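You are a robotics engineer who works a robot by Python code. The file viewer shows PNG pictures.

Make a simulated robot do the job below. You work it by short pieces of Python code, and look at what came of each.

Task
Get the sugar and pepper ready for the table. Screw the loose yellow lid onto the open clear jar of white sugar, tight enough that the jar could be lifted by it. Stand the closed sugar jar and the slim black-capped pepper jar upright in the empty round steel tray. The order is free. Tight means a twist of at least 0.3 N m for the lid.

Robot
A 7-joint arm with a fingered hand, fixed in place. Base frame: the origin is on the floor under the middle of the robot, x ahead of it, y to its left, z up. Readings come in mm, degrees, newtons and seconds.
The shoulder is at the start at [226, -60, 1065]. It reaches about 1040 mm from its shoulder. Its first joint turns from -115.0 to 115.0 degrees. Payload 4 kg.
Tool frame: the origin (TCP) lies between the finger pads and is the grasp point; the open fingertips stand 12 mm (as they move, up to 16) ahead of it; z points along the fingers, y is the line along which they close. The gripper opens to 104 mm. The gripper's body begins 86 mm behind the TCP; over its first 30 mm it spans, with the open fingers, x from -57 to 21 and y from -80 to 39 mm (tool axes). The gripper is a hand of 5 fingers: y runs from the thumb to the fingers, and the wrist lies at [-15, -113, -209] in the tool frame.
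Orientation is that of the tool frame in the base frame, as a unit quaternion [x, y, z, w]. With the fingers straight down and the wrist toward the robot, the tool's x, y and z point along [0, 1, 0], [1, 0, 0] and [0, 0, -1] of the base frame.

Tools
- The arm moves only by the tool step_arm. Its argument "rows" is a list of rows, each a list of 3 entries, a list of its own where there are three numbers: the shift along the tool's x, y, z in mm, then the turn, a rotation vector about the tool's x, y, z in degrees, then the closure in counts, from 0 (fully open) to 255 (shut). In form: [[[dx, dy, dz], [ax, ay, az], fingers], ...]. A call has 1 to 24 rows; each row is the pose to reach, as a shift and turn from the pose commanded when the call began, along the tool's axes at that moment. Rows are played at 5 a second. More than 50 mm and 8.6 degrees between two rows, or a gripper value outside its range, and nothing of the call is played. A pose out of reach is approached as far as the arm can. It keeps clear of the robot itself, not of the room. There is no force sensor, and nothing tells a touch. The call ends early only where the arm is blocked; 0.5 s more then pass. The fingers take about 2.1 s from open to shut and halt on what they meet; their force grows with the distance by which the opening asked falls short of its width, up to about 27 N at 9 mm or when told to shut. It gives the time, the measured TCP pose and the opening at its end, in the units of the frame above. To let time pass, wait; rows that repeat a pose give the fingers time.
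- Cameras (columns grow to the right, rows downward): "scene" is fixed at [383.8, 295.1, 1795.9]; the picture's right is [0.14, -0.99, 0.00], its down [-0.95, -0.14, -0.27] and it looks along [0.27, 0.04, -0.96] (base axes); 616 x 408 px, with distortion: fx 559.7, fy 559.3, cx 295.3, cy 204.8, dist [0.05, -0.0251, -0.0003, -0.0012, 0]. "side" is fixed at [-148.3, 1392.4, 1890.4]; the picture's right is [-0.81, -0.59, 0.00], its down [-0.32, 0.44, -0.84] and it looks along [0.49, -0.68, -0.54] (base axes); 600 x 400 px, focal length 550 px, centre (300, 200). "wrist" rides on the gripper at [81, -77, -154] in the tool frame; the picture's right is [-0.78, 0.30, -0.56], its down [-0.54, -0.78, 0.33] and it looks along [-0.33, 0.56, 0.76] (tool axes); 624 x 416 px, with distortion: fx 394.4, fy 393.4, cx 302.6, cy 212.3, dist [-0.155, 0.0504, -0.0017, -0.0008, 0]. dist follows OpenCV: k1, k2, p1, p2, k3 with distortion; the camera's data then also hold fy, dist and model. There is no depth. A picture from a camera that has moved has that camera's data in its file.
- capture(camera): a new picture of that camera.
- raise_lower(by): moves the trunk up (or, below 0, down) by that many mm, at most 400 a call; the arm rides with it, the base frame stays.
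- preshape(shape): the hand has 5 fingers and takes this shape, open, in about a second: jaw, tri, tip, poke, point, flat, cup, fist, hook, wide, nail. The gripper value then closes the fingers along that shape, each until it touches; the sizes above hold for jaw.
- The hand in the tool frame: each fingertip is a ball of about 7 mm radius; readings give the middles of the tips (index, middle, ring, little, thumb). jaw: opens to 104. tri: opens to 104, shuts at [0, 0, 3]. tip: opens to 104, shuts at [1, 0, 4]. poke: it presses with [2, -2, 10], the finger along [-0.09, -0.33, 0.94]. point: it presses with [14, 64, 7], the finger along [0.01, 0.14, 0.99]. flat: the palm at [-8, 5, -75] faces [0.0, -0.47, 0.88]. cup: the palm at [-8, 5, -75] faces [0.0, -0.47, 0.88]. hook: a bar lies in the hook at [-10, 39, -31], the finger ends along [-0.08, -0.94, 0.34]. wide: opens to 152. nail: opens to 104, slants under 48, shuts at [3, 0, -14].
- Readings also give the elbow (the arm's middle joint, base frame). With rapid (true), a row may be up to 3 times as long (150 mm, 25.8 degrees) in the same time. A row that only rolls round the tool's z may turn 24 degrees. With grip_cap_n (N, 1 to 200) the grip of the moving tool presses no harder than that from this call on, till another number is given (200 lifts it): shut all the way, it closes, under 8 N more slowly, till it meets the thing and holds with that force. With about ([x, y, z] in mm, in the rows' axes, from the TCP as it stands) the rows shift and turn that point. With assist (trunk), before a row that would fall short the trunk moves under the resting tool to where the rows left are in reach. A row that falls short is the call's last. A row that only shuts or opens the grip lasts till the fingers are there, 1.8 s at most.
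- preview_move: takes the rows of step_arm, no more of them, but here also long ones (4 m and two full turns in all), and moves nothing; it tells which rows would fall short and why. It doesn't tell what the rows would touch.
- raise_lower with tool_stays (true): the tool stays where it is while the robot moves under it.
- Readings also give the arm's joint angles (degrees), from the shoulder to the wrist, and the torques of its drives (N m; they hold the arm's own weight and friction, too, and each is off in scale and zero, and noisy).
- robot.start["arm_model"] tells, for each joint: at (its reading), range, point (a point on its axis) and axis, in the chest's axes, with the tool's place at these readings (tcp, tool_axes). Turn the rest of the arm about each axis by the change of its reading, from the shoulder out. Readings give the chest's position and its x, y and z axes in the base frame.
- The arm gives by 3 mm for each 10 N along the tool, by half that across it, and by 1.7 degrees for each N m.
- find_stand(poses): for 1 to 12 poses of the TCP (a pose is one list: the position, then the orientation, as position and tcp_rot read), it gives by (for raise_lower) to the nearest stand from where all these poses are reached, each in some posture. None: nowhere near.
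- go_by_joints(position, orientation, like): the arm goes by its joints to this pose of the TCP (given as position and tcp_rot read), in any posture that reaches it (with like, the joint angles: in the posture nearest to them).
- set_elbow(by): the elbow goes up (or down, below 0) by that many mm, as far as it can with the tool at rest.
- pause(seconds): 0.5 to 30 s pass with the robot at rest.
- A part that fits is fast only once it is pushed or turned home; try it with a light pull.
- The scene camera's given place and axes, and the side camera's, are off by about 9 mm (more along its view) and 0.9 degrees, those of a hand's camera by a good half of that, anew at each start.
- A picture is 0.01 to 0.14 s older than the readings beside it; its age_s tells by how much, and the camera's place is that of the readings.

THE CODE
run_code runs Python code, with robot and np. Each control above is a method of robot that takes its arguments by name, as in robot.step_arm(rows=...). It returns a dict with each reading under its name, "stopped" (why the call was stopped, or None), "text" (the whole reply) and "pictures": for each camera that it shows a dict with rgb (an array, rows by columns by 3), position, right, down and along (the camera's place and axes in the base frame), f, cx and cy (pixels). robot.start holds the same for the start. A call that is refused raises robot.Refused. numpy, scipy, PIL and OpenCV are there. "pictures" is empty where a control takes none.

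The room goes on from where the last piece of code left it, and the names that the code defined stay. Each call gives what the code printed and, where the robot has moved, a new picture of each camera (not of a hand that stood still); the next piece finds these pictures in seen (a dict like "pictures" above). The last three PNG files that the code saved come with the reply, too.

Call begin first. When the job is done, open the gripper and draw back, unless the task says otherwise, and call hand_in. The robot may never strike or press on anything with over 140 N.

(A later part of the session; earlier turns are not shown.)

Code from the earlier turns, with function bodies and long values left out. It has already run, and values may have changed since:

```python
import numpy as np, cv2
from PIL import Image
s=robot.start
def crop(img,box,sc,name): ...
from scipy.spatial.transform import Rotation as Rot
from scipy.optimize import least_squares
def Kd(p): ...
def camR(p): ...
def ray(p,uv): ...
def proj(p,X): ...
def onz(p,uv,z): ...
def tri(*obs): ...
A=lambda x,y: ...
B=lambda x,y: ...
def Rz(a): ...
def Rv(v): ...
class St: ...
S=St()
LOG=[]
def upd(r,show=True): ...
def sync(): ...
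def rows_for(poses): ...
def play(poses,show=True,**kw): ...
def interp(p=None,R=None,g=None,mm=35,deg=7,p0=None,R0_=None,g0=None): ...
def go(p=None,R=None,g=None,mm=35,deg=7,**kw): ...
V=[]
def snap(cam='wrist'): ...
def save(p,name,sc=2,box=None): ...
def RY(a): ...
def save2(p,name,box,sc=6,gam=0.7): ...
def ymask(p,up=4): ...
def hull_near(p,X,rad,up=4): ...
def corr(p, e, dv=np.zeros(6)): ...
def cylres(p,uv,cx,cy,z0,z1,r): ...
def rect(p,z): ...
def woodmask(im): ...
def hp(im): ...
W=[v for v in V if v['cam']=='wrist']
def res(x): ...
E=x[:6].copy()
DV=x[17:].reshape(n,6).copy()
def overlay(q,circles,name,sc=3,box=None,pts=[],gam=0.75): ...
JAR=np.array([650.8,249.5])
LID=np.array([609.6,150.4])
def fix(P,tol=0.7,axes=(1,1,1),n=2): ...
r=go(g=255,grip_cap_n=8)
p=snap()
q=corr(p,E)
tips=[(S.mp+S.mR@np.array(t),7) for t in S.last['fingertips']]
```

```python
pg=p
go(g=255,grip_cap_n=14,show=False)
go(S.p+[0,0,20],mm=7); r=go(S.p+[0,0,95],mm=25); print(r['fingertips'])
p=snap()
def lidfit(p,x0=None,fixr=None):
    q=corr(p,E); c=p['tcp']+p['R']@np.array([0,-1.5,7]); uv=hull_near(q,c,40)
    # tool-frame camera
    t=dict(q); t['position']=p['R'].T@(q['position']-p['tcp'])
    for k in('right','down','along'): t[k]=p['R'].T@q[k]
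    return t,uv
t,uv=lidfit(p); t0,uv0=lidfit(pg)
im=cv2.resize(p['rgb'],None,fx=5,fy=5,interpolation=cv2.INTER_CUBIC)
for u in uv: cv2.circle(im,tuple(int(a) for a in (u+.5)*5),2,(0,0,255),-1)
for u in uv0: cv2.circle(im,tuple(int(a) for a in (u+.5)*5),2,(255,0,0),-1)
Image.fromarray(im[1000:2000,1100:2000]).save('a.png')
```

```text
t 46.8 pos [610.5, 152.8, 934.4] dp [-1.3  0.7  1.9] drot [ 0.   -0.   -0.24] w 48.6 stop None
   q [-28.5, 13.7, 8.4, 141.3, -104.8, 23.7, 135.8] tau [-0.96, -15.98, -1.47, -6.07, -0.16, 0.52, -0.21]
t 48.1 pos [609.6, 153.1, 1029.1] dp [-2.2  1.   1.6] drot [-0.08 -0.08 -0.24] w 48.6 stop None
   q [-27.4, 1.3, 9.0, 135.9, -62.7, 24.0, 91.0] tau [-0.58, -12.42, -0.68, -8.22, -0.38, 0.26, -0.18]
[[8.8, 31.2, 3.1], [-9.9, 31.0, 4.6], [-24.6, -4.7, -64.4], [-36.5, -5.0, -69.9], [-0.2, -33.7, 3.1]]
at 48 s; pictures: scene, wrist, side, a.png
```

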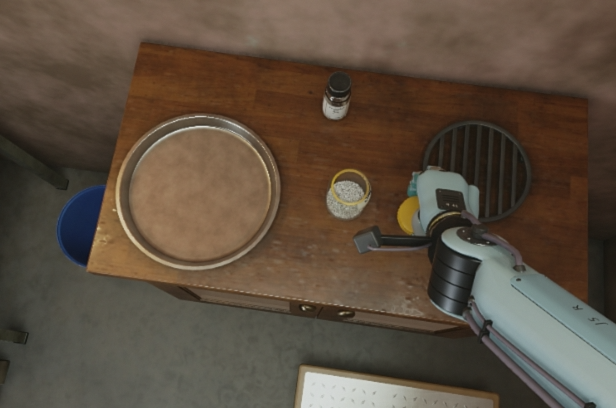

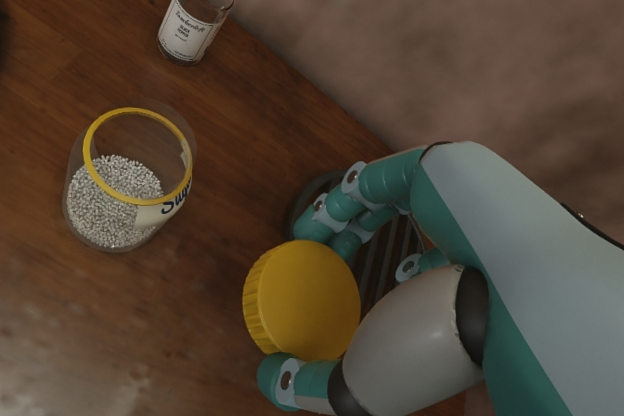

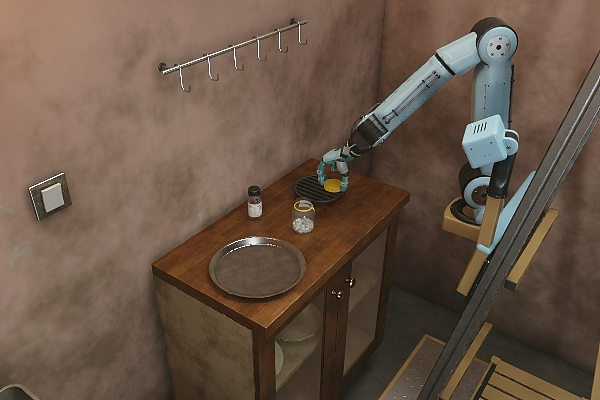

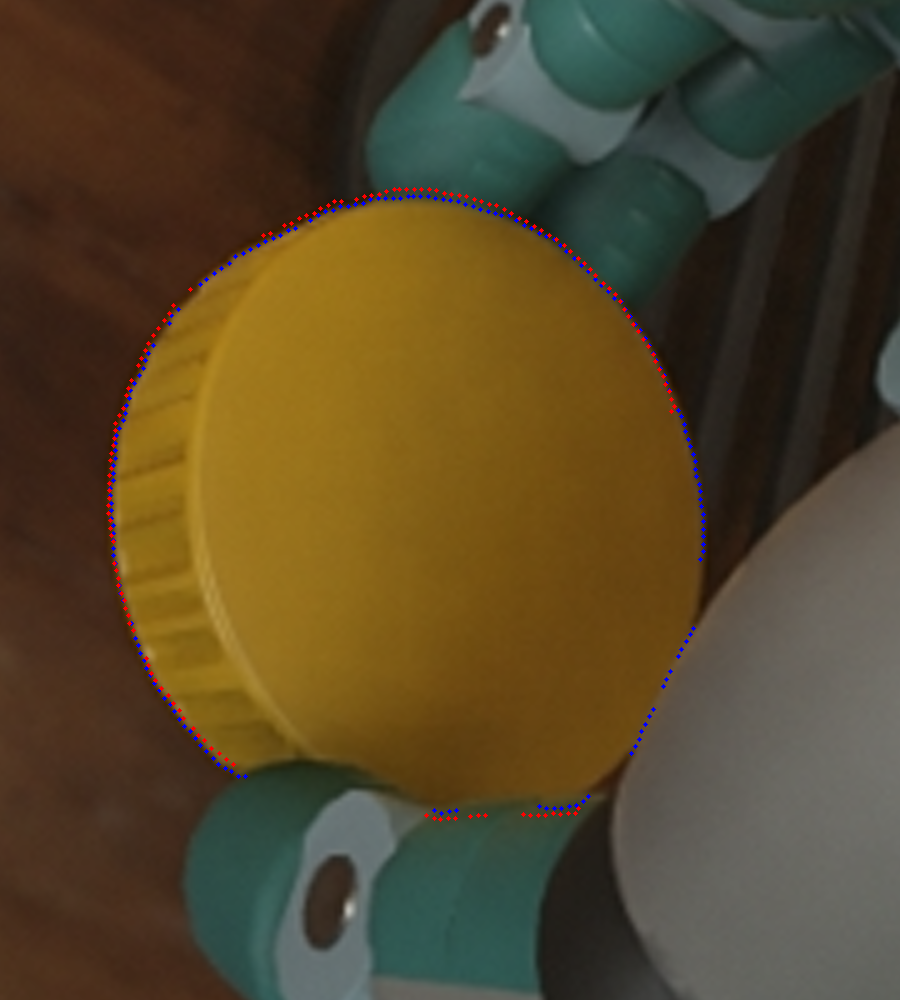

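```python
def cyl3(t,uv,c,ax,h,r):
    # c: centre of top face (tool), ax: unit axis toward the bottom
    Q=Rot.align_vectors([[0,0,1]],[ax])[0].as_matrix(); u=dict(t); u['position']=Q@(t['position']-c)
    for k in('right','down','along'): u[k]=Q@t[k]
    return cylres(u,uv,0,0,0,h,r)
def fitlid(t,uv,show=True):
    uv=uv[~((uv[:,0]>275)&(uv[:,1]>315))]
    out=None
    for mode in('level','tilt','freeR'):
        def rs(x):
            ax=np.array([x[3],x[4],1.]);ax/=np.linalg.norm(ax)
            pr=[x[3]/(1e-4 if mode!='tilt' else .1),x[4]/(1e-4 if mode!='tilt' else .1),(x[5]-28.8)/(0.01 if mode!='freeR' else 5)]
            if mode=='freeR': pr.append((x[2]+0.4)/0.05)
            return np.r_[cyl3(t,uv,x[:3],ax,x[6],x[5])/.3,pr,(x[6]-14)/1.5]
        f=least_squares(rs,[0,-1.5,-1,0,0,28.8,14],loss='soft_l1'); 
        if show: print(mode,f.x[:3],np.degrees(f.x[3:5]),f.x[5:],round(f.cost,1))
        if mode=='level': out=f.x
    return out
fitlid(t0,uv0); L=fitlid(t,uv)
```

```text
level [-0.35 -2.56  0.42] [0. 0.] [28.8  13.29] 11.3
tilt [-0.24 -2.76  1.54] [-0.06  3.23] [28.8  11.69] 7.8
freeR [ 0.12 -2.94 -0.4 ] [0. 0.] [28.63 13.24] 11.2
level [-2.81 -2.39 -0.98] [-0.  0.] [28.8  12.56] 17.6
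tilt [-2.43 -2.72 -0.14] [-1.58  2.66] [28.8  10.53] 12.3
freeR [-3.14 -2.11 -0.4 ] [-0.  0.] [28.91 12.64] 17.7
at 48 s; pictures: none, as the robot has not moved
```

```python
for v in V:
    if v['cam']=='wrist': print((v['R'].T@(v['position']-v['tcp'])).round(1), (v['R'].T@v['along']).round(3))
r=robot.capture(camera='wrist'); print(r['text']); print(r.keys())
```

```text
[  82.3  -77.3 -152.9] [-0.33  0.56  0.76]
[  81.6  -79.6 -153.3] [-0.33  0.56  0.76]
[  82.4  -77.7 -154.2] [-0.34  0.56  0.76]
[  80.5  -80.2 -154.4] [-0.33  0.56  0.76]
[  80.6  -77.3 -153.8] [-0.33  0.56  0.76]
[  79.6  -76.7 -155.1] [-0.34  0.56  0.76]
[  80.5  -76.  -155.4] [-0.33  0.56  0.76]
[  82.1  -79.  -155. ] [-0.33  0.56  0.76]
[  79.8  -76.2 -155.3] [-0.33  0.55  0.76]
[  81.1  -76.6 -153.7] [-0.33  0.56  0.76]
[  79.2  -77.8 -152.4] [-0.33  0.56  0.76]
[  80.7  -79.1 -155.7] [-0.34  0.55  0.76]
[  79.9  -78.6 -154.1] [-0.34  0.56  0.76]
[  80.8  -76.9 -154.6] [-0.33  0.56  0.76]
[  82.3  -79.3 -154. ] [-0.34  0.56  0.76]
[  79.3  -77.5 -154.2] [-0.34  0.56  0.76]
taken
dict_keys(['stopped', 'text', 'taken', 'pictures'])
at 48 s; pictures: none, as the robot has not moved
```

```python
WW=[v for v in V if v['cam']=='wrist']
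MT=np.mean([camR(v)@v['R'] for v in WW],0); u_,_,vt_=np.linalg.svd(MT); MT=u_@vt_
CT=np.array([81,-77.2,-154.]); print(MT)
def toolcam(p):
    t=dict(p); t['position']=CT.copy(); t['right'],t['down'],t['along']=MT; t['tcp']=np.zeros(3); t['R']=np.eye(3); return corr(t,E)
def camtcp(p):
    R=camR(p).T@MT; return p['position']-R@CT,R
TC=toolcam(p)
fitlid(TC,uv0); L=fitlid(TC,uv)
for v in WW: print(camtcp(v)[0],v['tcp'])
for k in range(3):
    v=snap(); print(camtcp(v)[0])
```

```text
[[-0.78  0.3  -0.56]
 [-0.53 -0.78  0.33]
 [-0.33  0.56  0.76]]
level [-1.19 -0.49  0.7 ] [0. 0.] [28.8  13.22] 11.5
tilt [-1.11 -0.69  1.79] [0.09 3.21] [28.8  11.68] 7.8
freeR [-0.56 -1.   -0.4 ] [0. 0.] [28.57 13.16] 11.4
level [-0.91 -1.84 -0.77] [-0.  0.] [28.8  12.58] 17.9
tilt [-0.54 -2.19  0.06] [-1.53  2.73] [28.8  10.53] 12.3
freeR [-1.13 -1.66 -0.4 ] [-0.  0.] [28.87 12.64] 18.0
[ 519.31  299.71 1108.95] [ 518.9  298.4 1109.8]
[ 557.5   220.41 1058.98] [ 559.7  219.6 1059.7]
[ 639.92  158.9  1061.32] [ 640.5  157.6 1061.1]
[ 560.23  127.59 1041.62] [ 563.2  127.7 1041.4]
[ 563.73  219.18 1074.7 ] [ 563.9  219.6 1074.7]
[ 598.91  264.48 1076.16] [ 600.5  264.8 1075.1]
[ 654.96  270.43 1077.35] [ 655.8  271.1 1076.2]
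[ 577.52  130.23 1077.21] [ 579.2  129.2 1076.2]
[ 599.    168.62 1092.95] [ 598.3  169.1 1091.6]
[ 617.58  199.5  1091.05] [ 617.   199.4 1091.5]
[ 588.07  187.61 1089.74] [ 588.8  188.6 1091.8]
[ 596.46  167.51 1083.51] [ 599.4  168.3 1082.6]
[ 597.57  148.74 1062.18] [ 599.   150.2 1061.9]
[609.76 150.33 939.82] [609.5 150.2 939.4]
[608.44 150.28 915.45] [610.5 149.4 915.2]
[ 609.06  151.2  1029.3 ] [ 609.6  153.1 1029.1]
[ 609.06  151.2  1029.3 ]
[ 609.06  151.2  1029.3 ]
[ 609.06  151.2  1029.3 ]
at 48 s; pictures: none, as the robot has not moved
```

```python
LC=np.array([-0.8,-1.7,0])
def over(yaw,z,c=None,lc=None):
    c=JAR if c is None else c; lc=LC if lc is None else lc
    return np.r_[c,z]-RY(yaw)@lc
go(np.r_[S.p[:2],1040],show=False)
go(over(0,1040),RY(0),mm=25)
DRY=[]
go(over(-15,1035),RY(-15),deg=5)
for a in range(0,151,15):
    r=go(over(a,1035),RY(a),deg=5); DRY.append((a,r))
for a in range(120,-16,-45):
    r=play([(over(b,1035),RY(b),255) for b in np.arange((a+30 if a==120 else a+45)-7.5,a-1,-7.5)])
```

```text
t 50.5 pos [649.9, 250.8, 1039.6] dp [-2.6  0.5 -0.4] drot [-0.08 -0.08 -0.24] w 48.6 stop None
   q [-32.3, 11.5, 12.8, 120.8, -57.5, 33.2, 90.1] tau [-1.18, -17.6, -0.19, -8.73, -0.66, 0.03, -0.1]
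t 51.5 pos [649.8, 251.6, 1035.3] dp [-2.4  0.9  0.3] drot [-0.3  -0.2   0.11] w 48.6 stop None
   q [-27.8, 10.4, 13.8, 123.4, -57.4, 21.4, 75.5] tau [-0.47, -17.78, 0.45, -8.18, -0.4, -0.21, -0.2]
t 52.6 pos [651.4, 249.8, 1036.2] dp [-1.1 -0.5  1.2] drot [0.16 0.   0.16] w 48.6 stop None
   q [-32.8, 11.7, 12.0, 121.3, -58.6, 32.2, 90.9] tau [-1.34, -17.75, -0.3, -8.45, -0.45, 0.08, -0.16]
t 53.7 pos [651.9, 248.5, 1035.3] dp [-0.7 -1.3  0.3] drot [-0.34 -0.12  0.05] w 48.5 stop None
   q [-36.4, 14.3, 11.3, 117.7, -55.8, 44.0, 102.0] tau [-1.14, -18.86, -0.83, -7.93, -0.67, 0.34, -0.13]
t 54.8 pos [650.8, 248.4, 1035.7] dp [-1.9 -0.9  0.7] drot [-0.16  0.04  0.26] w 48.5 stop None
   q [-39.1, 17.1, 10.4, 113.3, -51.1, 54.5, 111.4] tau [-0.82, -19.97, -0.13, -8.41, -0.77, 0.36, -0.14]
t 56.1 pos [650.5, 248.9, 1036.0] dp [-2.1  0.   1. ] drot [-0.09  0.21  0.18] w 48.5 stop None
   q [-41.2, 20.4, 9.1, 108.2, -45.5, 64.1, 119.8] tau [-1.4, -22.13, -0.62, -8.04, -0.79, 0.51, -0.14]
t 57.1 pos [650.3, 248.3, 1035.4] dp [-2.  -0.1  0.4] drot [0.08 0.14 0.02] w 48.5 stop None
   q [-42.6, 23.8, 7.4, 102.8, -39.4, 72.8, 128.3] tau [-1.41, -23.74, -0.49, -8.47, -0.77, 0.61, -0.15]
t 59.0 pos [650.9, 247.1, 1037.0] dp [-1.1 -1.   2. ] drot [-0.14  0.21  0.06] w 48.6 stop None
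   q [-43.4, 27.0, 5.4, 97.3, -33.0, 80.7, 136.3] tau [0.0, -26.71, -0.41, -7.33, -0.83, 0.6, -0.24]
t 60.1 pos [649.8, 247.3, 1037.1] dp [-1.8 -0.5  2.1] drot [-0.34 -0.11  0.11] w 48.6 stop None
   q [-43.6, 29.9, 3.2, 92.3, -26.2, 87.2, 145.0] tau [-0.19, -26.12, -0.96, -8.62, -0.55, 0.77, -0.15]
t 61.5 pos [648.6, 246.3, 1036.2] dp [-2.5 -1.4  1.2] drot [-0.23  0.03  0.07] w 48.6 stop None
   q [-43.3, 32.5, 0.9, 87.9, -18.7, 92.7, 153.9] tau [-0.23, -28.9, -1.21, -7.7, -0.38, 0.79, -0.18]
t 62.6 pos [648.7, 245.9, 1035.8] dp [-1.9 -1.7  0.8] drot [-0.3   0.2   0.09] w 48.6 stop None
   q [-42.5, 34.5, -1.4, 84.3, -10.7, 96.7, 163.1] tau [0.03, -28.99, -1.13, -8.17, -0.18, 0.95, -0.06]
t 64.0 pos [648.5, 246.8, 1036.2] dp [-1.7 -0.9  1.2] drot [-0.15 -0.06 -0.18] w 48.6 stop None
   q [-44.0, 36.0, -7.9, 81.9, -0.8, 99.1, 171.4] tau [-0.45, -30.31, -1.65, -7.67, -0.01, 0.83, -0.16]
t 65.3 pos [648.5, 247.1, 1037.0] dp [-1.2 -0.9  2. ] drot [-0.21 -0.14 -0.16] w 48.6 stop None
   q [-55.0, 39.2, -30.0, 81.2, 15.4, 101.5, 172.7] tau [-1.38, -29.33, -4.3, -7.56, 0.09, 0.85, -0.16]
t 66.6 pos [648.6, 246.8, 1037.0] dp [-2.  -0.8  2. ] drot [-0.33  0.09 -0.02] w 48.4 stop None
   q [-58.6, 36.8, -26.2, 84.3, -1.1, 95.7, 152.5] tau [-1.03, -29.33, -3.38, -7.52, -0.54, 0.72, -0.2]
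t 68.3 pos [651.2, 247.1, 1037.4] dp [-0.8 -1.   2.4] drot [-0.13  0.1  -0.05] w 47.8 stop None
   q [-63.2, 28.2, -21.3, 97.4, -23.2, 75.9, 127.2] tau [-1.57, -25.28, -3.02, -7.74, -0.92, 0.61, -0.24]
t 70.1 pos [650.7, 247.0, 1038.1] dp [-2.  -2.3  3.1] drot [ 0.11 -0.2   0.  ] w 48.0 stop None
   q [-62.8, 17.4, -17.7, 113.4, -42.7, 48.7, 105.0] tau [0.18, -19.59, -1.32, -8.01, -0.78, 0.35, -0.18]
t 71.9 pos [650.4, 249.9, 1036.8] dp [-1.8 -0.8  1.8] drot [-0.05 -0.25 -0.05] w 47.4 stop None
   q [-51.2, 10.2, -12.3, 123.5, -47.2, 17.5, 66.6] tau [-0.48, -17.19, -1.13, -8.49, -0.4, -0.31, -0.22]
at 72 s; pictures: scene, wrist, side
```

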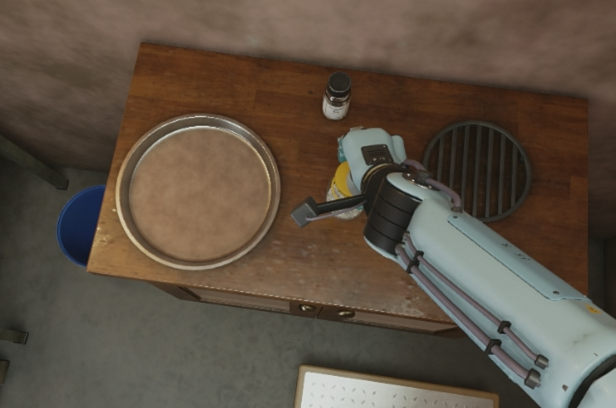

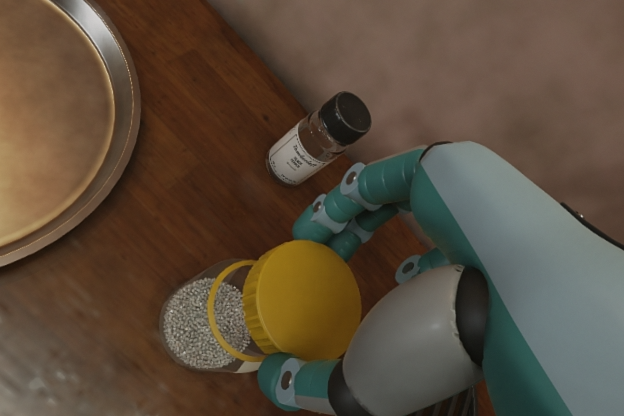

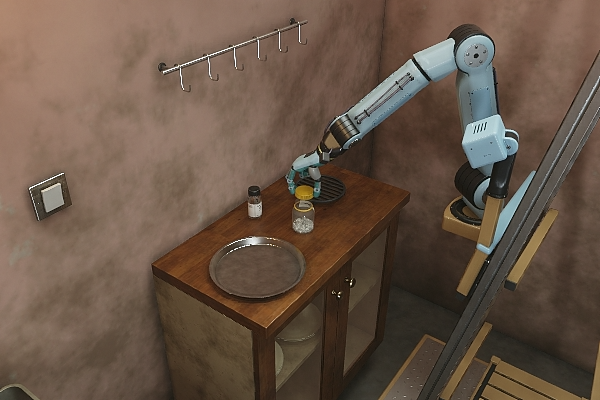

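```python
AM=s['arm_model']; AP=np.array(AM['point']); AA=np.array(AM['axis']); AA/=np.linalg.norm(AA,axis=1)[:,None]; AQ=np.array(AM['at'])
def fk(q):
    R=np.eye(3);t=np.zeros(3);P=[];Ax=[];Rs=[]
    for j in range(7):
        p=R@AP[j]+t;a=R@AA[j];Q=Rv(a*(q[j]-AQ[j])); R=Q@R; t=Q@(t-p)+p; P.append(p);Ax.append(a);Rs.append(R.copy())
    return np.array(P)/1e3,np.array(Ax),Rs,(R@np.array(AM['tcp'])+t)/1e3
def regr(q):
    P,Ax,Rs,tcp=fk(q); Y=np.zeros((7,7*4+7)); g=np.array([0,0,9.81])
    for j in range(7):
        for i in range(j,7):
            Y[j,4*i]=Ax[j]@np.cross(P[i]-P[j],g)
            for k in range(3): Y[j,4*i+1+k]=0.1*Ax[j]@np.cross(Rs[i][:,k],g)
        Y[j,28+j]=1
    return Y
def jac(q):
    P,Ax,Rs,tcp=fk(q); return np.c_[np.cross(Ax,tcp-P),Ax]   # tau = J @ [F,T] exerted by the tool
FREE=[l for l in LOG]
Q=np.array([l['joint angles'] for l in FREE]); T=np.array([l['joint torques'] for l in FREE])
YY=np.array([regr(q) for q in Q]); GM=[]
for j in range(7):
    A_=YY[:,j,:]; w=np.linalg.solve(A_.T@A_+1e-3*np.eye(35),A_.T@T[:,j]); GM.append(w); print(j,(T[:,j]-A_@w).std().round(3))
GM=np.array(GM); SIG=np.array([max(.04,(T[:,j]-YY[:,j,:]@GM[j]).std()) for j in range(7)])
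def wrench(r,pt=0.015):
    q=r['joint angles']; d=np.array(r['joint torques'])-(regr(q)*GM).sum(1); J=jac(q)/SIG[:,None]
    pr=np.diag([1/30,1/30,1/60,1/1.,1/1.,1/1.]); C=np.linalg.inv(J.T@J+pr@pr)
    return C@J.T@(d/SIG),np.sqrt(np.diag(C)),d
print(wrench(LOG[-1])); print(wrench(LOG[-8]))
OFF=np.array([1.8,0.9,-1.3])
r=go(over(-15,1016)+OFF,RY(-15),mm=8); print(wrench(r)[0])
p=snap(); print(camtcp(p)[0],over(-15,1016)); q=corr(p,E)
overlay(q,[(*JAR,982.5,29),(*JAR,995,27),(*JAR,900,33)],'a.png',4,(140,200,400,416))
```

```text
0 0.447
1 0.467
2 0.302
3 0.294
4 0.085
5 0.067
6 0.049
(array([ 0.41, -0.25,  0.25,  0.04, -0.09,  0.07]), array([1.1 , 0.9 , 0.97, 0.19, 0.44, 0.15]), array([ 0.29, -0.22, -0.11, -0.25, -0.11, -0.05, -0.05]))
(array([-0.61, -1.45,  0.05,  0.36, -0.11,  0.04]), array([1.1 , 1.08, 0.59, 0.25, 0.24, 0.13]), array([ 0.54, -0.36, -0.15,  0.2 ,  0.05, -0.03, -0.01]))
t 72.9 pos [652.4, 250.7, 1015.7] dp [-1.6 -0.9  1. ] drot [-0.05 -0.25 -0.14] w 48.1 stop None
   q [-53.6, 12.4, -15.2, 124.6, -52.5, 14.7, 72.8] tau [-0.91, -17.04, -1.87, -8.06, -0.32, -0.21, -0.11]
[ 1.06 -0.09 -1.42  0.15 -0.37 -0.05]
[ 650.69  250.98 1016.73] [ 652.24  250.71 1016.  ]
at 73 s; pictures: scene, wrist, side, a.png
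```

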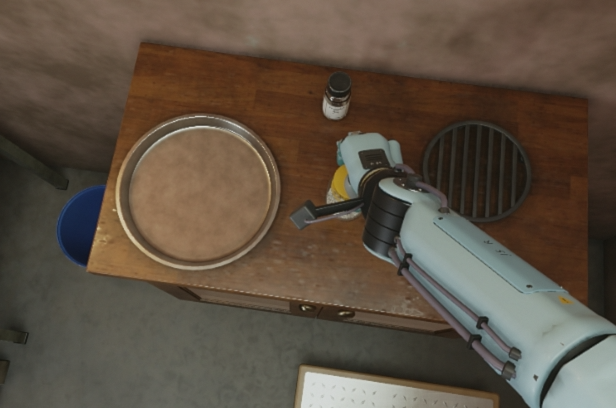

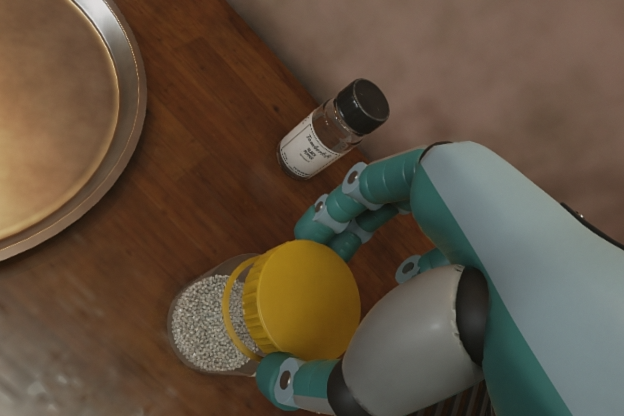

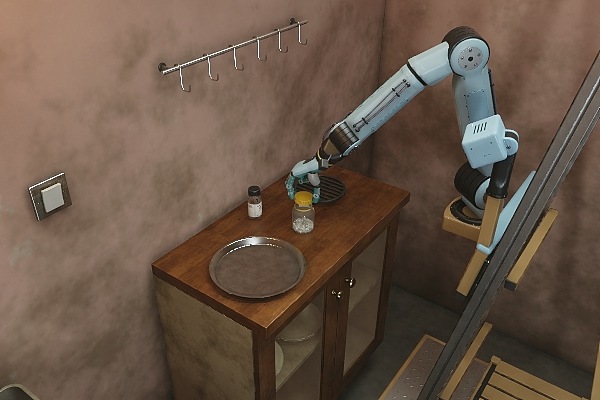

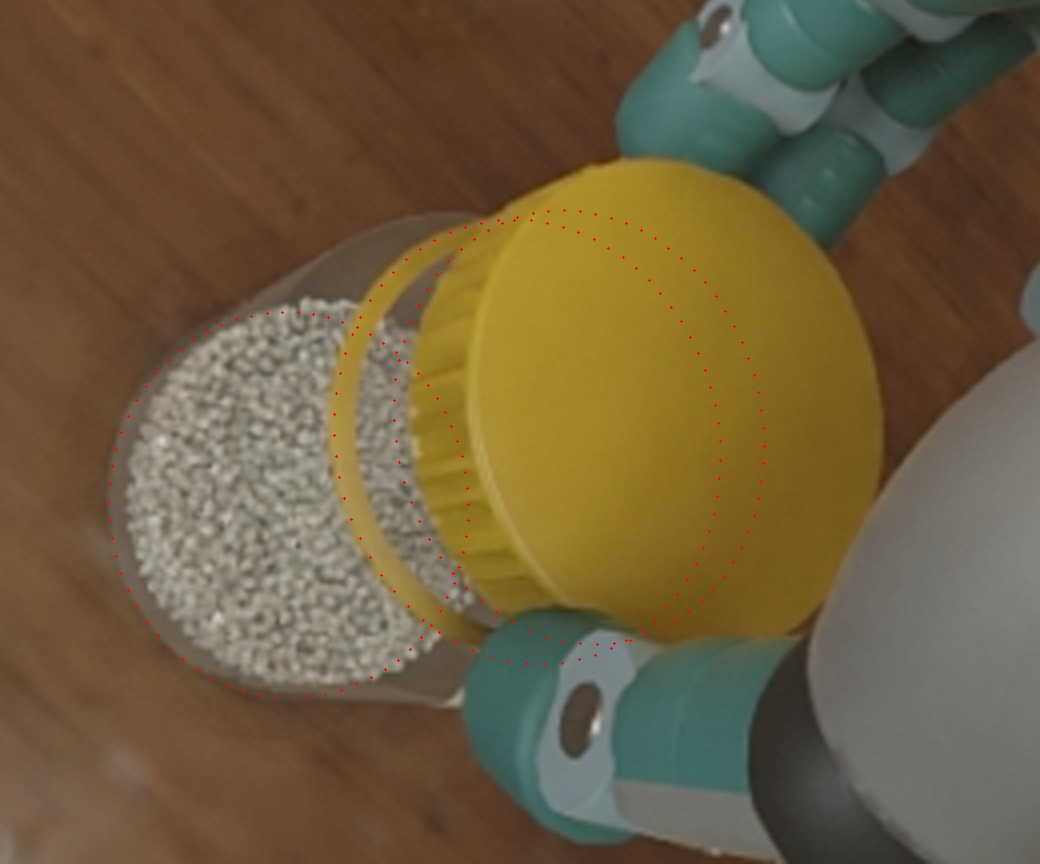

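```python
def edges(p,box):
    m=ymask(p); m=cv2.morphologyEx(m,cv2.MORPH_OPEN,np.ones((5,5),np.uint8))
    mm=np.zeros_like(m); mm[box[1]*4:box[3]*4,box[0]*4:box[2]*4]=1
    cs,_=cv2.findContours(m*mm,cv2.RETR_EXTERNAL,cv2.CHAIN_APPROX_NONE); pts=np.vstack([c for c in cs if len(c)>100]).reshape(-1,2)
    return (pts[::4]+.5)/4-.5
def relfit(p,zring=982.3,c=None):
    c=JAR if c is None else c
    q=corr(p,E); tcp,R=camtcp(p); uv=edges(p,(200,230,370,372))
    d=cylres(q,uv,*c,zring-.3,zring+.3,29); ur=uv[(abs(d)<2.5)&(uv[:,0]<250)]
    f=least_squares(lambda x:cylres(q,ur,x[0],x[1],zring-.3,zring+.3,29)/.3,c,loss='soft_l1')
    dl=cyl3(TC,uv,np.array([-.8,-1.7,-.5]),np.array([0,0,1.]),13,28.8); ul=uv[(abs(dl)<2)&(uv[:,1]<335)&((uv[:,0]>275)&(uv[:,1]<312))]
    g=least_squares(lambda x:cyl3(TC,ul,np.array([x[0],x[1],-.5]),np.array([0,0,1.]),13,28.8)/.3,[-.8,-1.7],loss='soft_l1')
    lc=tcp+R@np.r_[g.x,7]
    print('ring',f.x,len(ur),round(f.cost,1),'lid tool',g.x,len(ul),round(g.cost,1),'lid base',lc,'ring-lid',f.x-lc[:2])
    return f.x-lc[:2]
relfit(p)
go(S.p+[0,0,-3]); p=snap(); relfit(p); print(camtcp(p)[0])
```

```text
ring [650.94 250.46] 114 40.6 lid tool [-0.72 -1.92] 119 74.6 lid base [ 649.06  249.77 1009.72] ring-lid [1.88 0.69]
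t 73.9 pos [652.2, 250.8, 1014.7] dp [-1.8 -0.8  3. ] drot [ 0.02 -0.16 -0.14] w 48.1 stop None
   q [-54.0, 12.7, -15.8, 124.7, -53.4, 14.2, 73.7] tau [-1.23, -18.4, -1.9, -7.79, -0.24, -0.13, -0.12]
ring [650.29 249.82] 136 252.9 lid tool [-0.92 -1.85] 109 35.1 lid base [ 648.85  248.29 1006.87] ring-lid [1.44 1.53]
[ 650.36  249.66 1013.88]
at 74 s; pictures: scene, wrist, side
```

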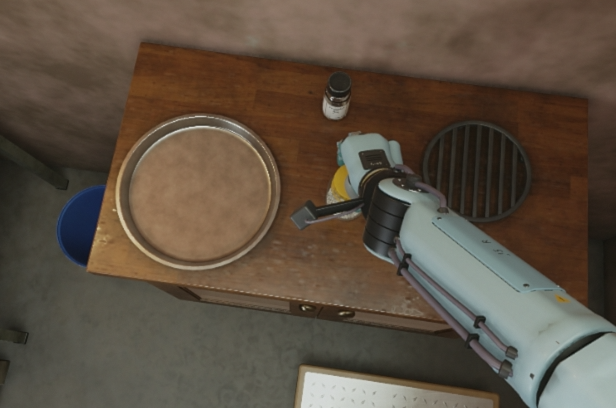

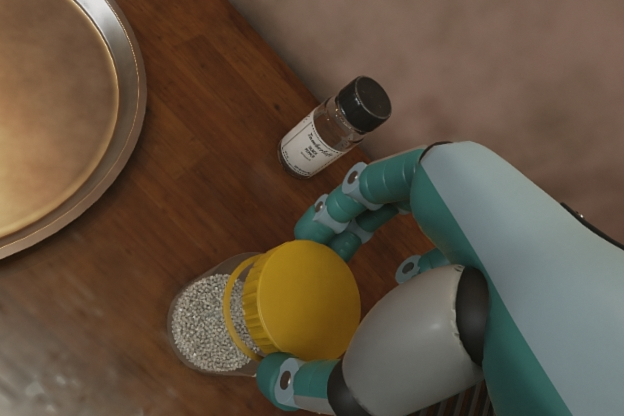

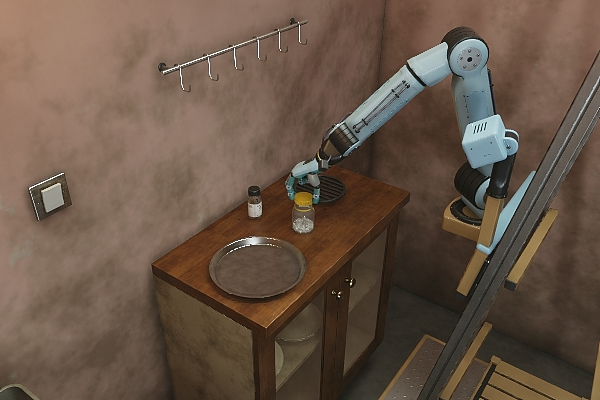

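```python
def rep(r,tag=''):
    w=wrench(r)[0]; ft=np.array(r['fingertips'])
    print(tag,'cmd z %.1f'%S.p[2],'pos',np.array(r['position']),'dp',(S.mp-S.p).round(1),'drot',Rot.from_matrix(S.mR@S.R.T).as_rotvec(degrees=True).round(2),'F',w[:3].round(1),'T',w[3:].round(2),'w',r['gripper_width'],'tipz',ft[[0,1,4],2],r['stopped'] or '')
    return w
OFF=OFF+[1.2,0.7,0]
go(S.p+[1.2,0.7,0],show=False)
for k in range(8):
    r=go(S.p+[0,0,-2],show=False); w=rep(r)
    if w[2]<-5: break
p=snap(); q=corr(p,E); print(camtcp(p)[0])
overlay(q,[(*JAR,982.5,29),(*JAR,900,33)],'a.png',4,(140,200,400,416))
```

```text
cmd z 1009.7 pos [ 652.7  251.4 1012.4] dp [-2.5 -0.9  2.7] drot [-0.05 -0.25 -0.14] F [ 0.6 -0.6 -1.3] T [ 0.19 -0.36  0.04] w 47.5 tipz [4.  4.4 3. ] 
 cmd z 1007.7 pos [ 652.3  251.9 1009.3] dp [-2.9 -0.4  1.6] drot [-0.05 -0.25 -0.14] F [ 0.5  0.1 -0.9] T [ 0.09 -0.21  0.01] w 47.5 tipz [4.  4.4 2.7] 
 cmd z 1005.7 pos [ 653.   249.7 1006.2] dp [-2.2 -2.6  0.5] drot [ 0.02 -0.16 -0.14] F [-0.  -1.2 -1. ] T [ 0.35 -0.54  0.03] w 47.9 tipz [3.8 4.4 3. ] 
 cmd z 1003.7 pos [ 653.1  253.2 1004.6] dp [-2.1  0.9  0.9] drot [-0.05 -0.25 -0.14] F [-2.2 -2.   1.1] T [ 0.49 -0.84  0.05] w 47.9 tipz [3.8 4.4 3.1] 
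 cmd z 1001.7 pos [ 653.4  252.3 1003.7] dp [-1.8 -0.   2. ] drot [ 0.02 -0.16 -0.14] F [ 1.  -0.1 -2.3] T [ 0.2  -0.23  0.04] w 47.9 tipz [3.8 4.4 3.1] 
 cmd z 999.7 pos [ 654.   251.5 1003.5] dp [-1.2 -0.8  3.8] drot [ 0.04 -0.32 -0.14] F [ 2.7  1.9 -2.8] T [-0.47  1.49  0.09] w 48.0 tipz [3.8 4.4 3.1] 
 cmd z 997.7 pos [ 653.2  252.8 1003.1] dp [-2.   0.5  5.4] drot [-0.05 -0.25 -0.21] F [-0.5  1.5 -6.9] T [-0.15  0.71 -0.  ] w 48.1 tipz [3.8 4.4 3.1] 
[ 651.66  251.93 1002.03]
at 79 s; pictures: scene, wrist, side, a.png
```

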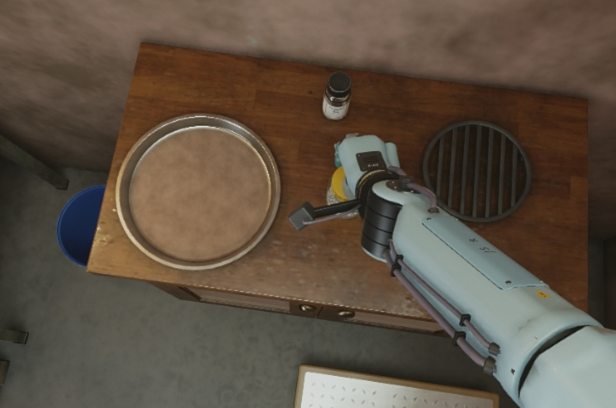

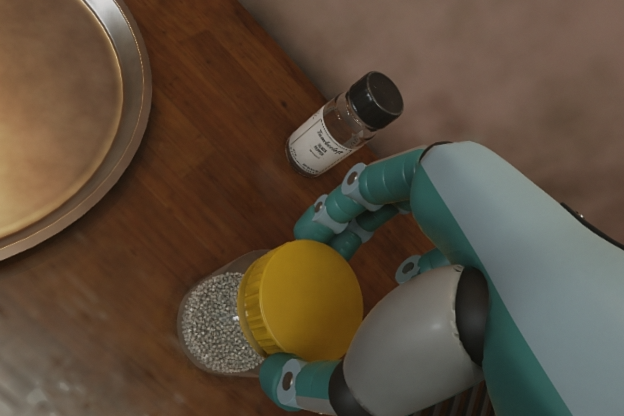

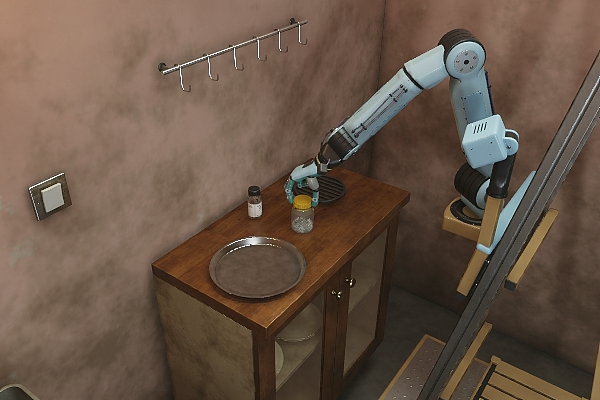

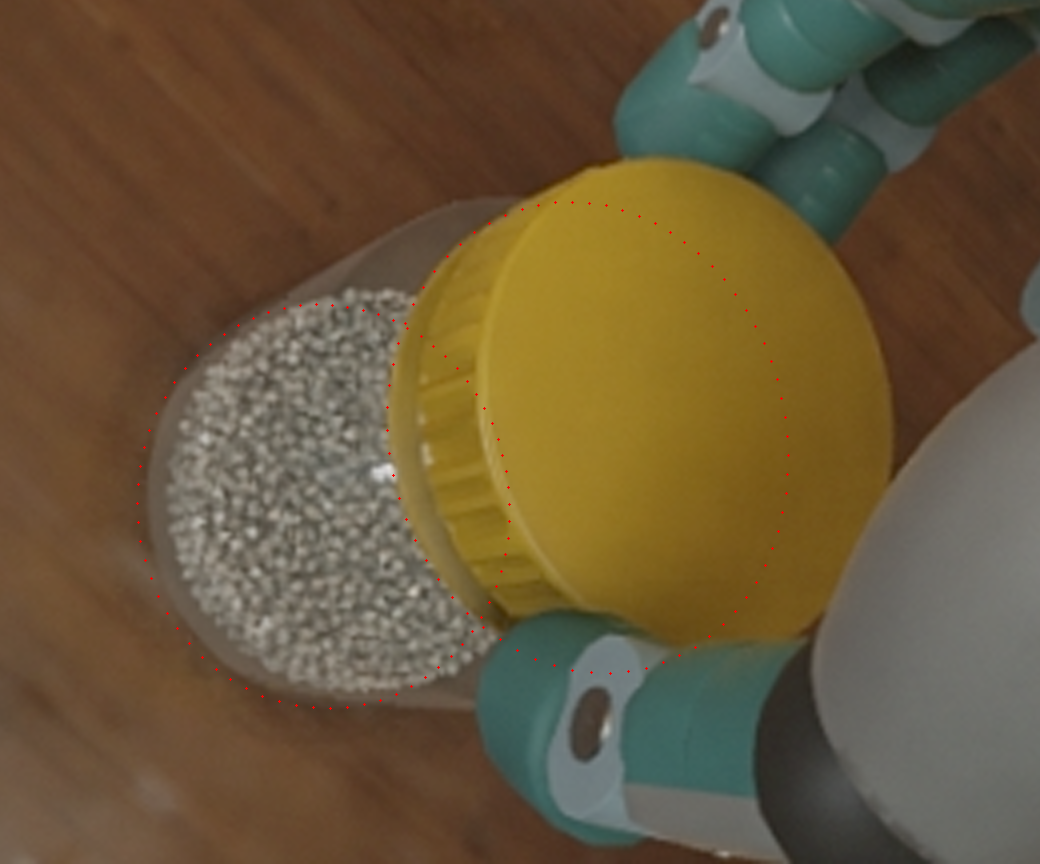

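```python
OFF=np.array([2.6,1.3,0]); 
ZC=996.7
r=go(g=255,grip_cap_n=22,show=False); rep(r)
def turn(a0,a1,z0,z1=None,step=5):
    z1=z0 if z1 is None else z1; n=max(1,int(np.ceil(abs(a1-a0)/step)))
    return play([(over(a0+(a1-a0)*k/n,z0+(z1-z0)*k/n)+OFF,RY(a0+(a1-a0)*k/n),S.g) for k in range(1,n+1)],show=False)
def topview(p,z,c=None,half=50,sc=4):
    c=JAR if c is None else c
    q=corr(p,E) if p['cam']=='wrist' else p; t=np.arange(half,-half,-1/sc); X,Y=np.meshgrid(c[0]+t,c[1]+t,indexing='ij')
    uv=proj(q,np.c_[X.ravel(),Y.ravel(),np.full(X.size,z)]).reshape(*X.shape,2).astype(np.float32)
    return cv2.remap((255*(p['rgb']/255.)**.75).astype(np.uint8),uv[...,0],uv[...,1],cv2.INTER_CUBIC)
def unwrap(p,c=None,r=33,z0=895,z1=1005,sc=3):
    c=JAR if c is None else c
    q=corr(p,E) if p['cam']=='wrist' else p; A_,Z=np.meshgrid(np.radians(np.arange(0,360,.5)),np.arange(z1,z0,-1/sc))
    uv=proj(q,np.c_[c[0]+r*np.cos(A_.ravel()),c[1]+r*np.sin(A_.ravel()),Z.ravel()]).reshape(*Z.shape,2).astype(np.float32)
    return cv2.remap((255*(p['rgb']/255.)**.75).astype(np.uint8),uv[...,0],uv[...,1],cv2.INTER_CUBIC)
SN=[(-15,p)]
yaw=-15
for k in range(4):
    r=turn(yaw,yaw+15,ZC); yaw+=15; w=rep(r,yaw); SN.append((yaw,snap()))
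    if w[2]>-8: ZC-=0.7
Image.fromarray(np.hstack([topview(v,915) for a,v in SN])).save('a.png')
save2(SN[-1][1],'b.png',(140,200,400,416),4)
```

```text
cmd z 997.7 pos [ 652.9  252.8 1003. ] dp [-2.3  0.5  5.3] drot [-0.05 -0.25 -0.14] F [ 1.6  3.2 -6.1] T [-0.7   1.76  0.01] w 46.7 tipz [4.  4.4 3.2] 
0 cmd z 996.7 pos [ 653.   251.6 1002.1] dp [-2.1 -0.   5.4] drot [ 0.16 -0.16  0.16] F [ 2.7  0.8 -8.4] T [-0.05  1.41 -0.03] w 45.2 tipz [4.  4.  2.4] 
15 cmd z 996.7 pos [ 653.8  250.5 1001.2] dp [-1.4 -0.6  4.5] drot [ 0.23 -0.11  0.37] F [ 3.2  2.8 -8.4] T [-0.63  1.25 -0.57] w 45.7 tipz [4.  3.4 3.4] 
30 cmd z 996.7 pos [ 653.6  249.8 1001.6] dp [-1.7 -0.8  4.9] drot [0.   0.   0.16] F [ 1.7  2.4 -7.9] T [-0.12  0.95 -0.41] w 45.4 tipz [3.7 3.4 3.4] 
45 cmd z 996.0 pos [ 653.5  249.7 1001.7] dp [-1.7 -0.5  5.7] drot [ 0.19 -0.17  0.18] F [ 3.7  2.4 -8.6] T [-0.37  0.73 -0.65] w 45.6 tipz [3.7 3.4 3.4]
at 84 s; pictures: scene, wrist, side, a.png, b.png
```

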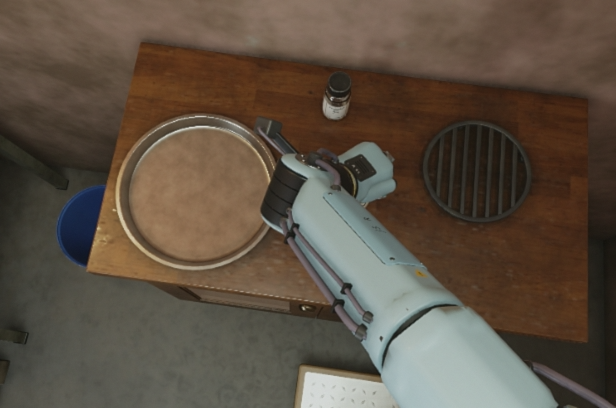

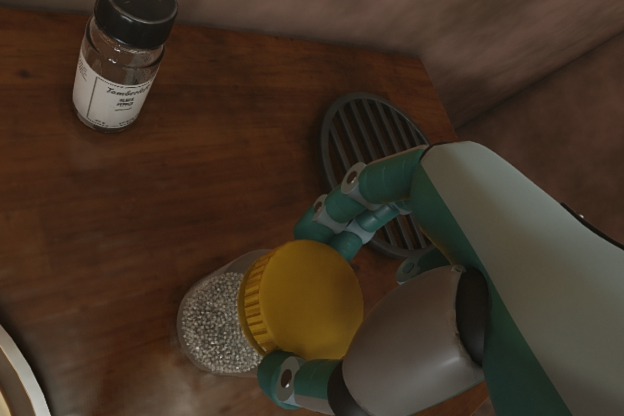

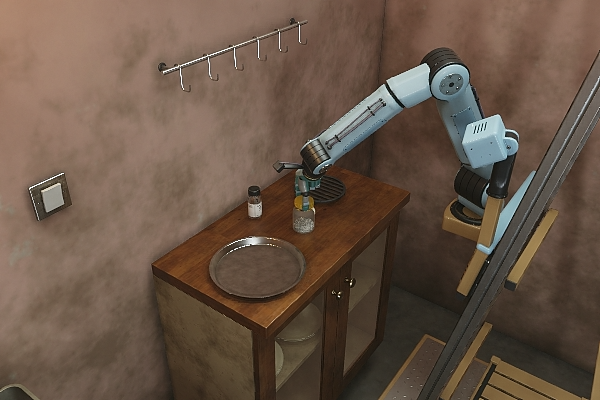

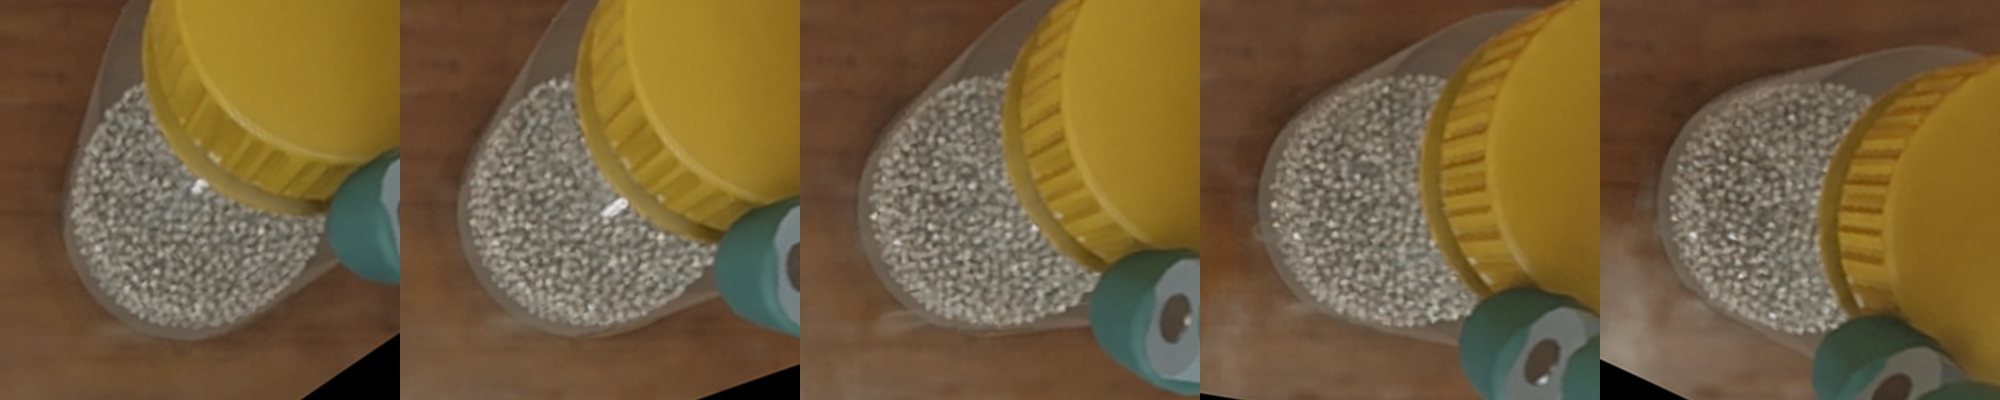

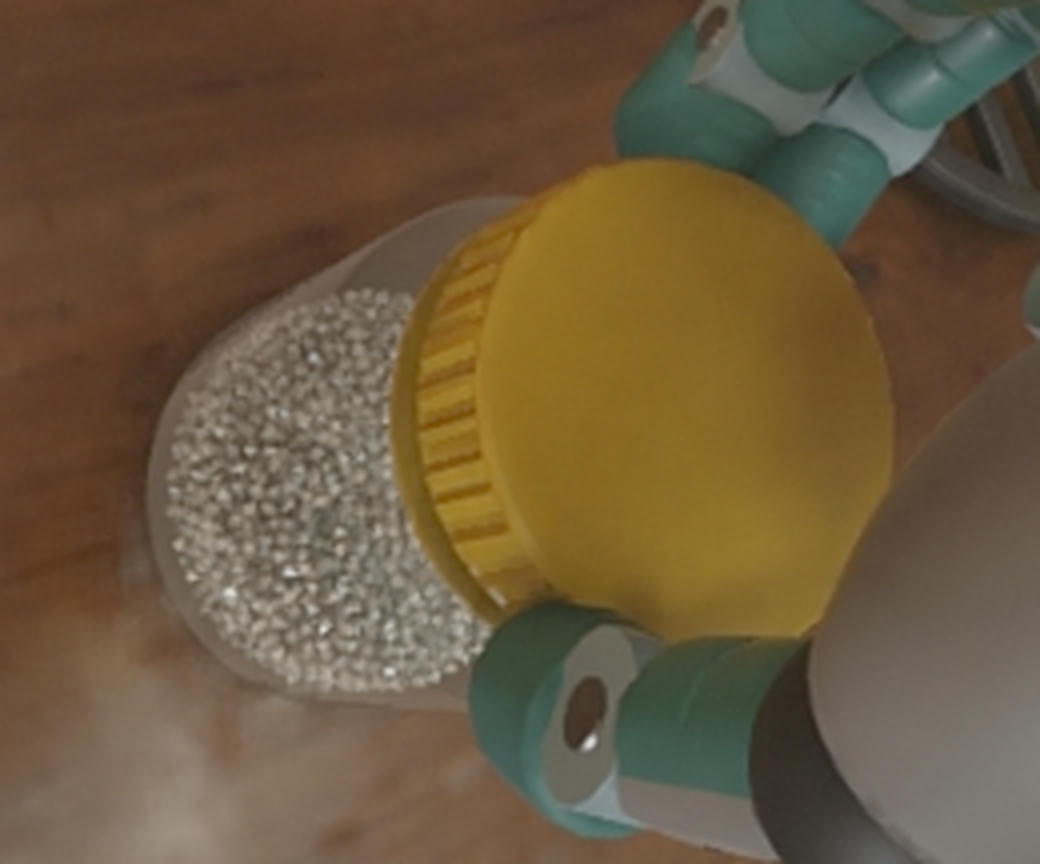

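```python
def sugar(p,z,c=None):
    im=topview(p,z,c,half=36,sc=4).astype(np.float32); g=im.mean(2)
    sm=cv2.GaussianBlur(im,(0,0),4); m=((sm[...,2]>0.72*sm[...,0])&(sm[...,1]<1.1*sm[...,0])&(sm[...,2]>85)).astype(np.uint8)
    yy,xx=np.mgrid[:288,:288]; m=cv2.erode(m*(np.hypot(xx-144,yy-144)<116).astype(np.uint8),np.ones((7,7),np.uint8))
    return (cv2.GaussianBlur(g,(0,0),1.5)-cv2.GaussianBlur(g,(0,0),7))*m,m
def jarrot(p1,p2,z=915,rng=np.arange(-20,60,1.),c=None):
    a,ma=sugar(p1,z,c); b,mb=sugar(p2,z,c); out=[]
    bp=np.pad(b,24)
    for t in rng:
        M=cv2.getRotationMatrix2D((144,144),-t,1); ar=cv2.warpAffine(a,M,(288,288))
        cc=cv2.matchTemplate(bp,ar,cv2.TM_CCORR)/np.sqrt((ar**2).sum()*(b**2).sum()); out.append(cc.max())
    out=np.array(out); i=out.argmax(); return float(rng[i]),round(float(out[i]),2),round(float(np.median(out)),2)
for z in(908,912,916,920,924): print(z,jarrot(SN[2][1],SN[3][1],z))
for k in range(6):
    r=turn(yaw,yaw+15,ZC); yaw+=15; w=rep(r,yaw); SN.append((yaw,snap())); print('    d',wrench(r)[2].round(2))
    if w[2]>-8: ZC-=0.7
print([jarrot(SN[i][1],SN[i+1][1]) for i in range(len(SN)-1)])
Image.fromarray(np.hstack([topview(v,915) for a,v in SN[-5:]])).save('a.png')
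save2(SN[-1][1],'b.png',(140,200,400,416),4)
```

```text
908 (5.0, 0.74, 0.08)
912 (5.0, 0.74, 0.08)
916 (5.0, 0.73, 0.08)
920 (5.0, 0.73, 0.09)
924 (5.0, 0.74, 0.09)
60 cmd z 996.0 pos [ 653.1  249.2 1001.4] dp [-1.8 -0.5  5.4] drot [ 0.06 -0.22  0.38] F [ 2.6  3.2 -9.6] T [-0.31  0.79 -0.69] w 45.4 tipz [3.7 3.4 3.1] 
    d [ 0.13  4.76  1.33  1.81  1.34 -0.5   0.07]
75 cmd z 996.0 pos [ 652.4  248.3 1000.9] dp [-2.2 -1.1  4.9] drot [ 0.03 -0.23  0.51] F [ 2.5  4.  -9.4] T [-0.4   0.84 -0.67] w 45.3 tipz [3.7 3.4 2.6] 
    d [-0.21  4.81  1.82  1.49  1.42 -0.59 -0.02]
90 cmd z 996.0 pos [ 650.9  248.8 1001.6] dp [-3.3 -0.3  5.6] drot [ 0.34 -0.34  0.11] F [ 2.9  2.  -7. ] T [-0.31  0.81 -0.59] w 45.3 tipz [3.7 3.4 2.6] 
    d [ 0.48  3.83  0.6   1.26  0.9  -0.33 -0.01]
105 cmd z 995.3 pos [ 650.5  248.3 1001.2] dp [-3.2 -0.7  5.9] drot [-0.01 -0.11  0.3 ] F [ 4.6  3.7 -8.8] T [-0.6   1.25 -0.7 ] w 45.3 tipz [3.7 3.4 2.3] 
    d [-0.49  5.47  0.49  1.15  1.11 -0.55 -0.1 ]
120 cmd z 995.3 pos [ 650.5  247.6 1000.4] dp [-2.7 -1.3  5.1] drot [-0.2  -0.3   0.34] F [  4.8   3.4 -10.1] T [-0.43  1.19 -0.6 ] w 45.3 tipz [3.7 2.3 2.4] 
    d [-0.13  5.94  0.72  1.32  1.12 -0.88 -0.1 ]
135 cmd z 995.3 pos [ 649.7  248.9 1000.2] dp [-3.1 -0.1  4.9] drot [-0.11  0.04  0.33] F [ 6.3  4.3 -9.3] T [-0.65  1.39 -0.54] w 45.3 tipz [3.3 3.1 3.4] 
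    d [ 0.33  5.73  0.88  0.74  0.85 -0.96 -0.02]
[(4.0, 0.71, 0.1), (3.0, 0.68, 0.08), (5.0, 0.74, 0.08), (5.0, 0.65, 0.09), (1.0, 0.65, 0.1), (3.0, 0.62, 0.11), (5.0, 0.64, 0.14), (1.0, 0.44, 0.11), (2.0, 0.48, 0.16), (6.0, 0.39, 0.13)]
at 91 s; pictures: scene, wrist, side, a.png, b.png
```

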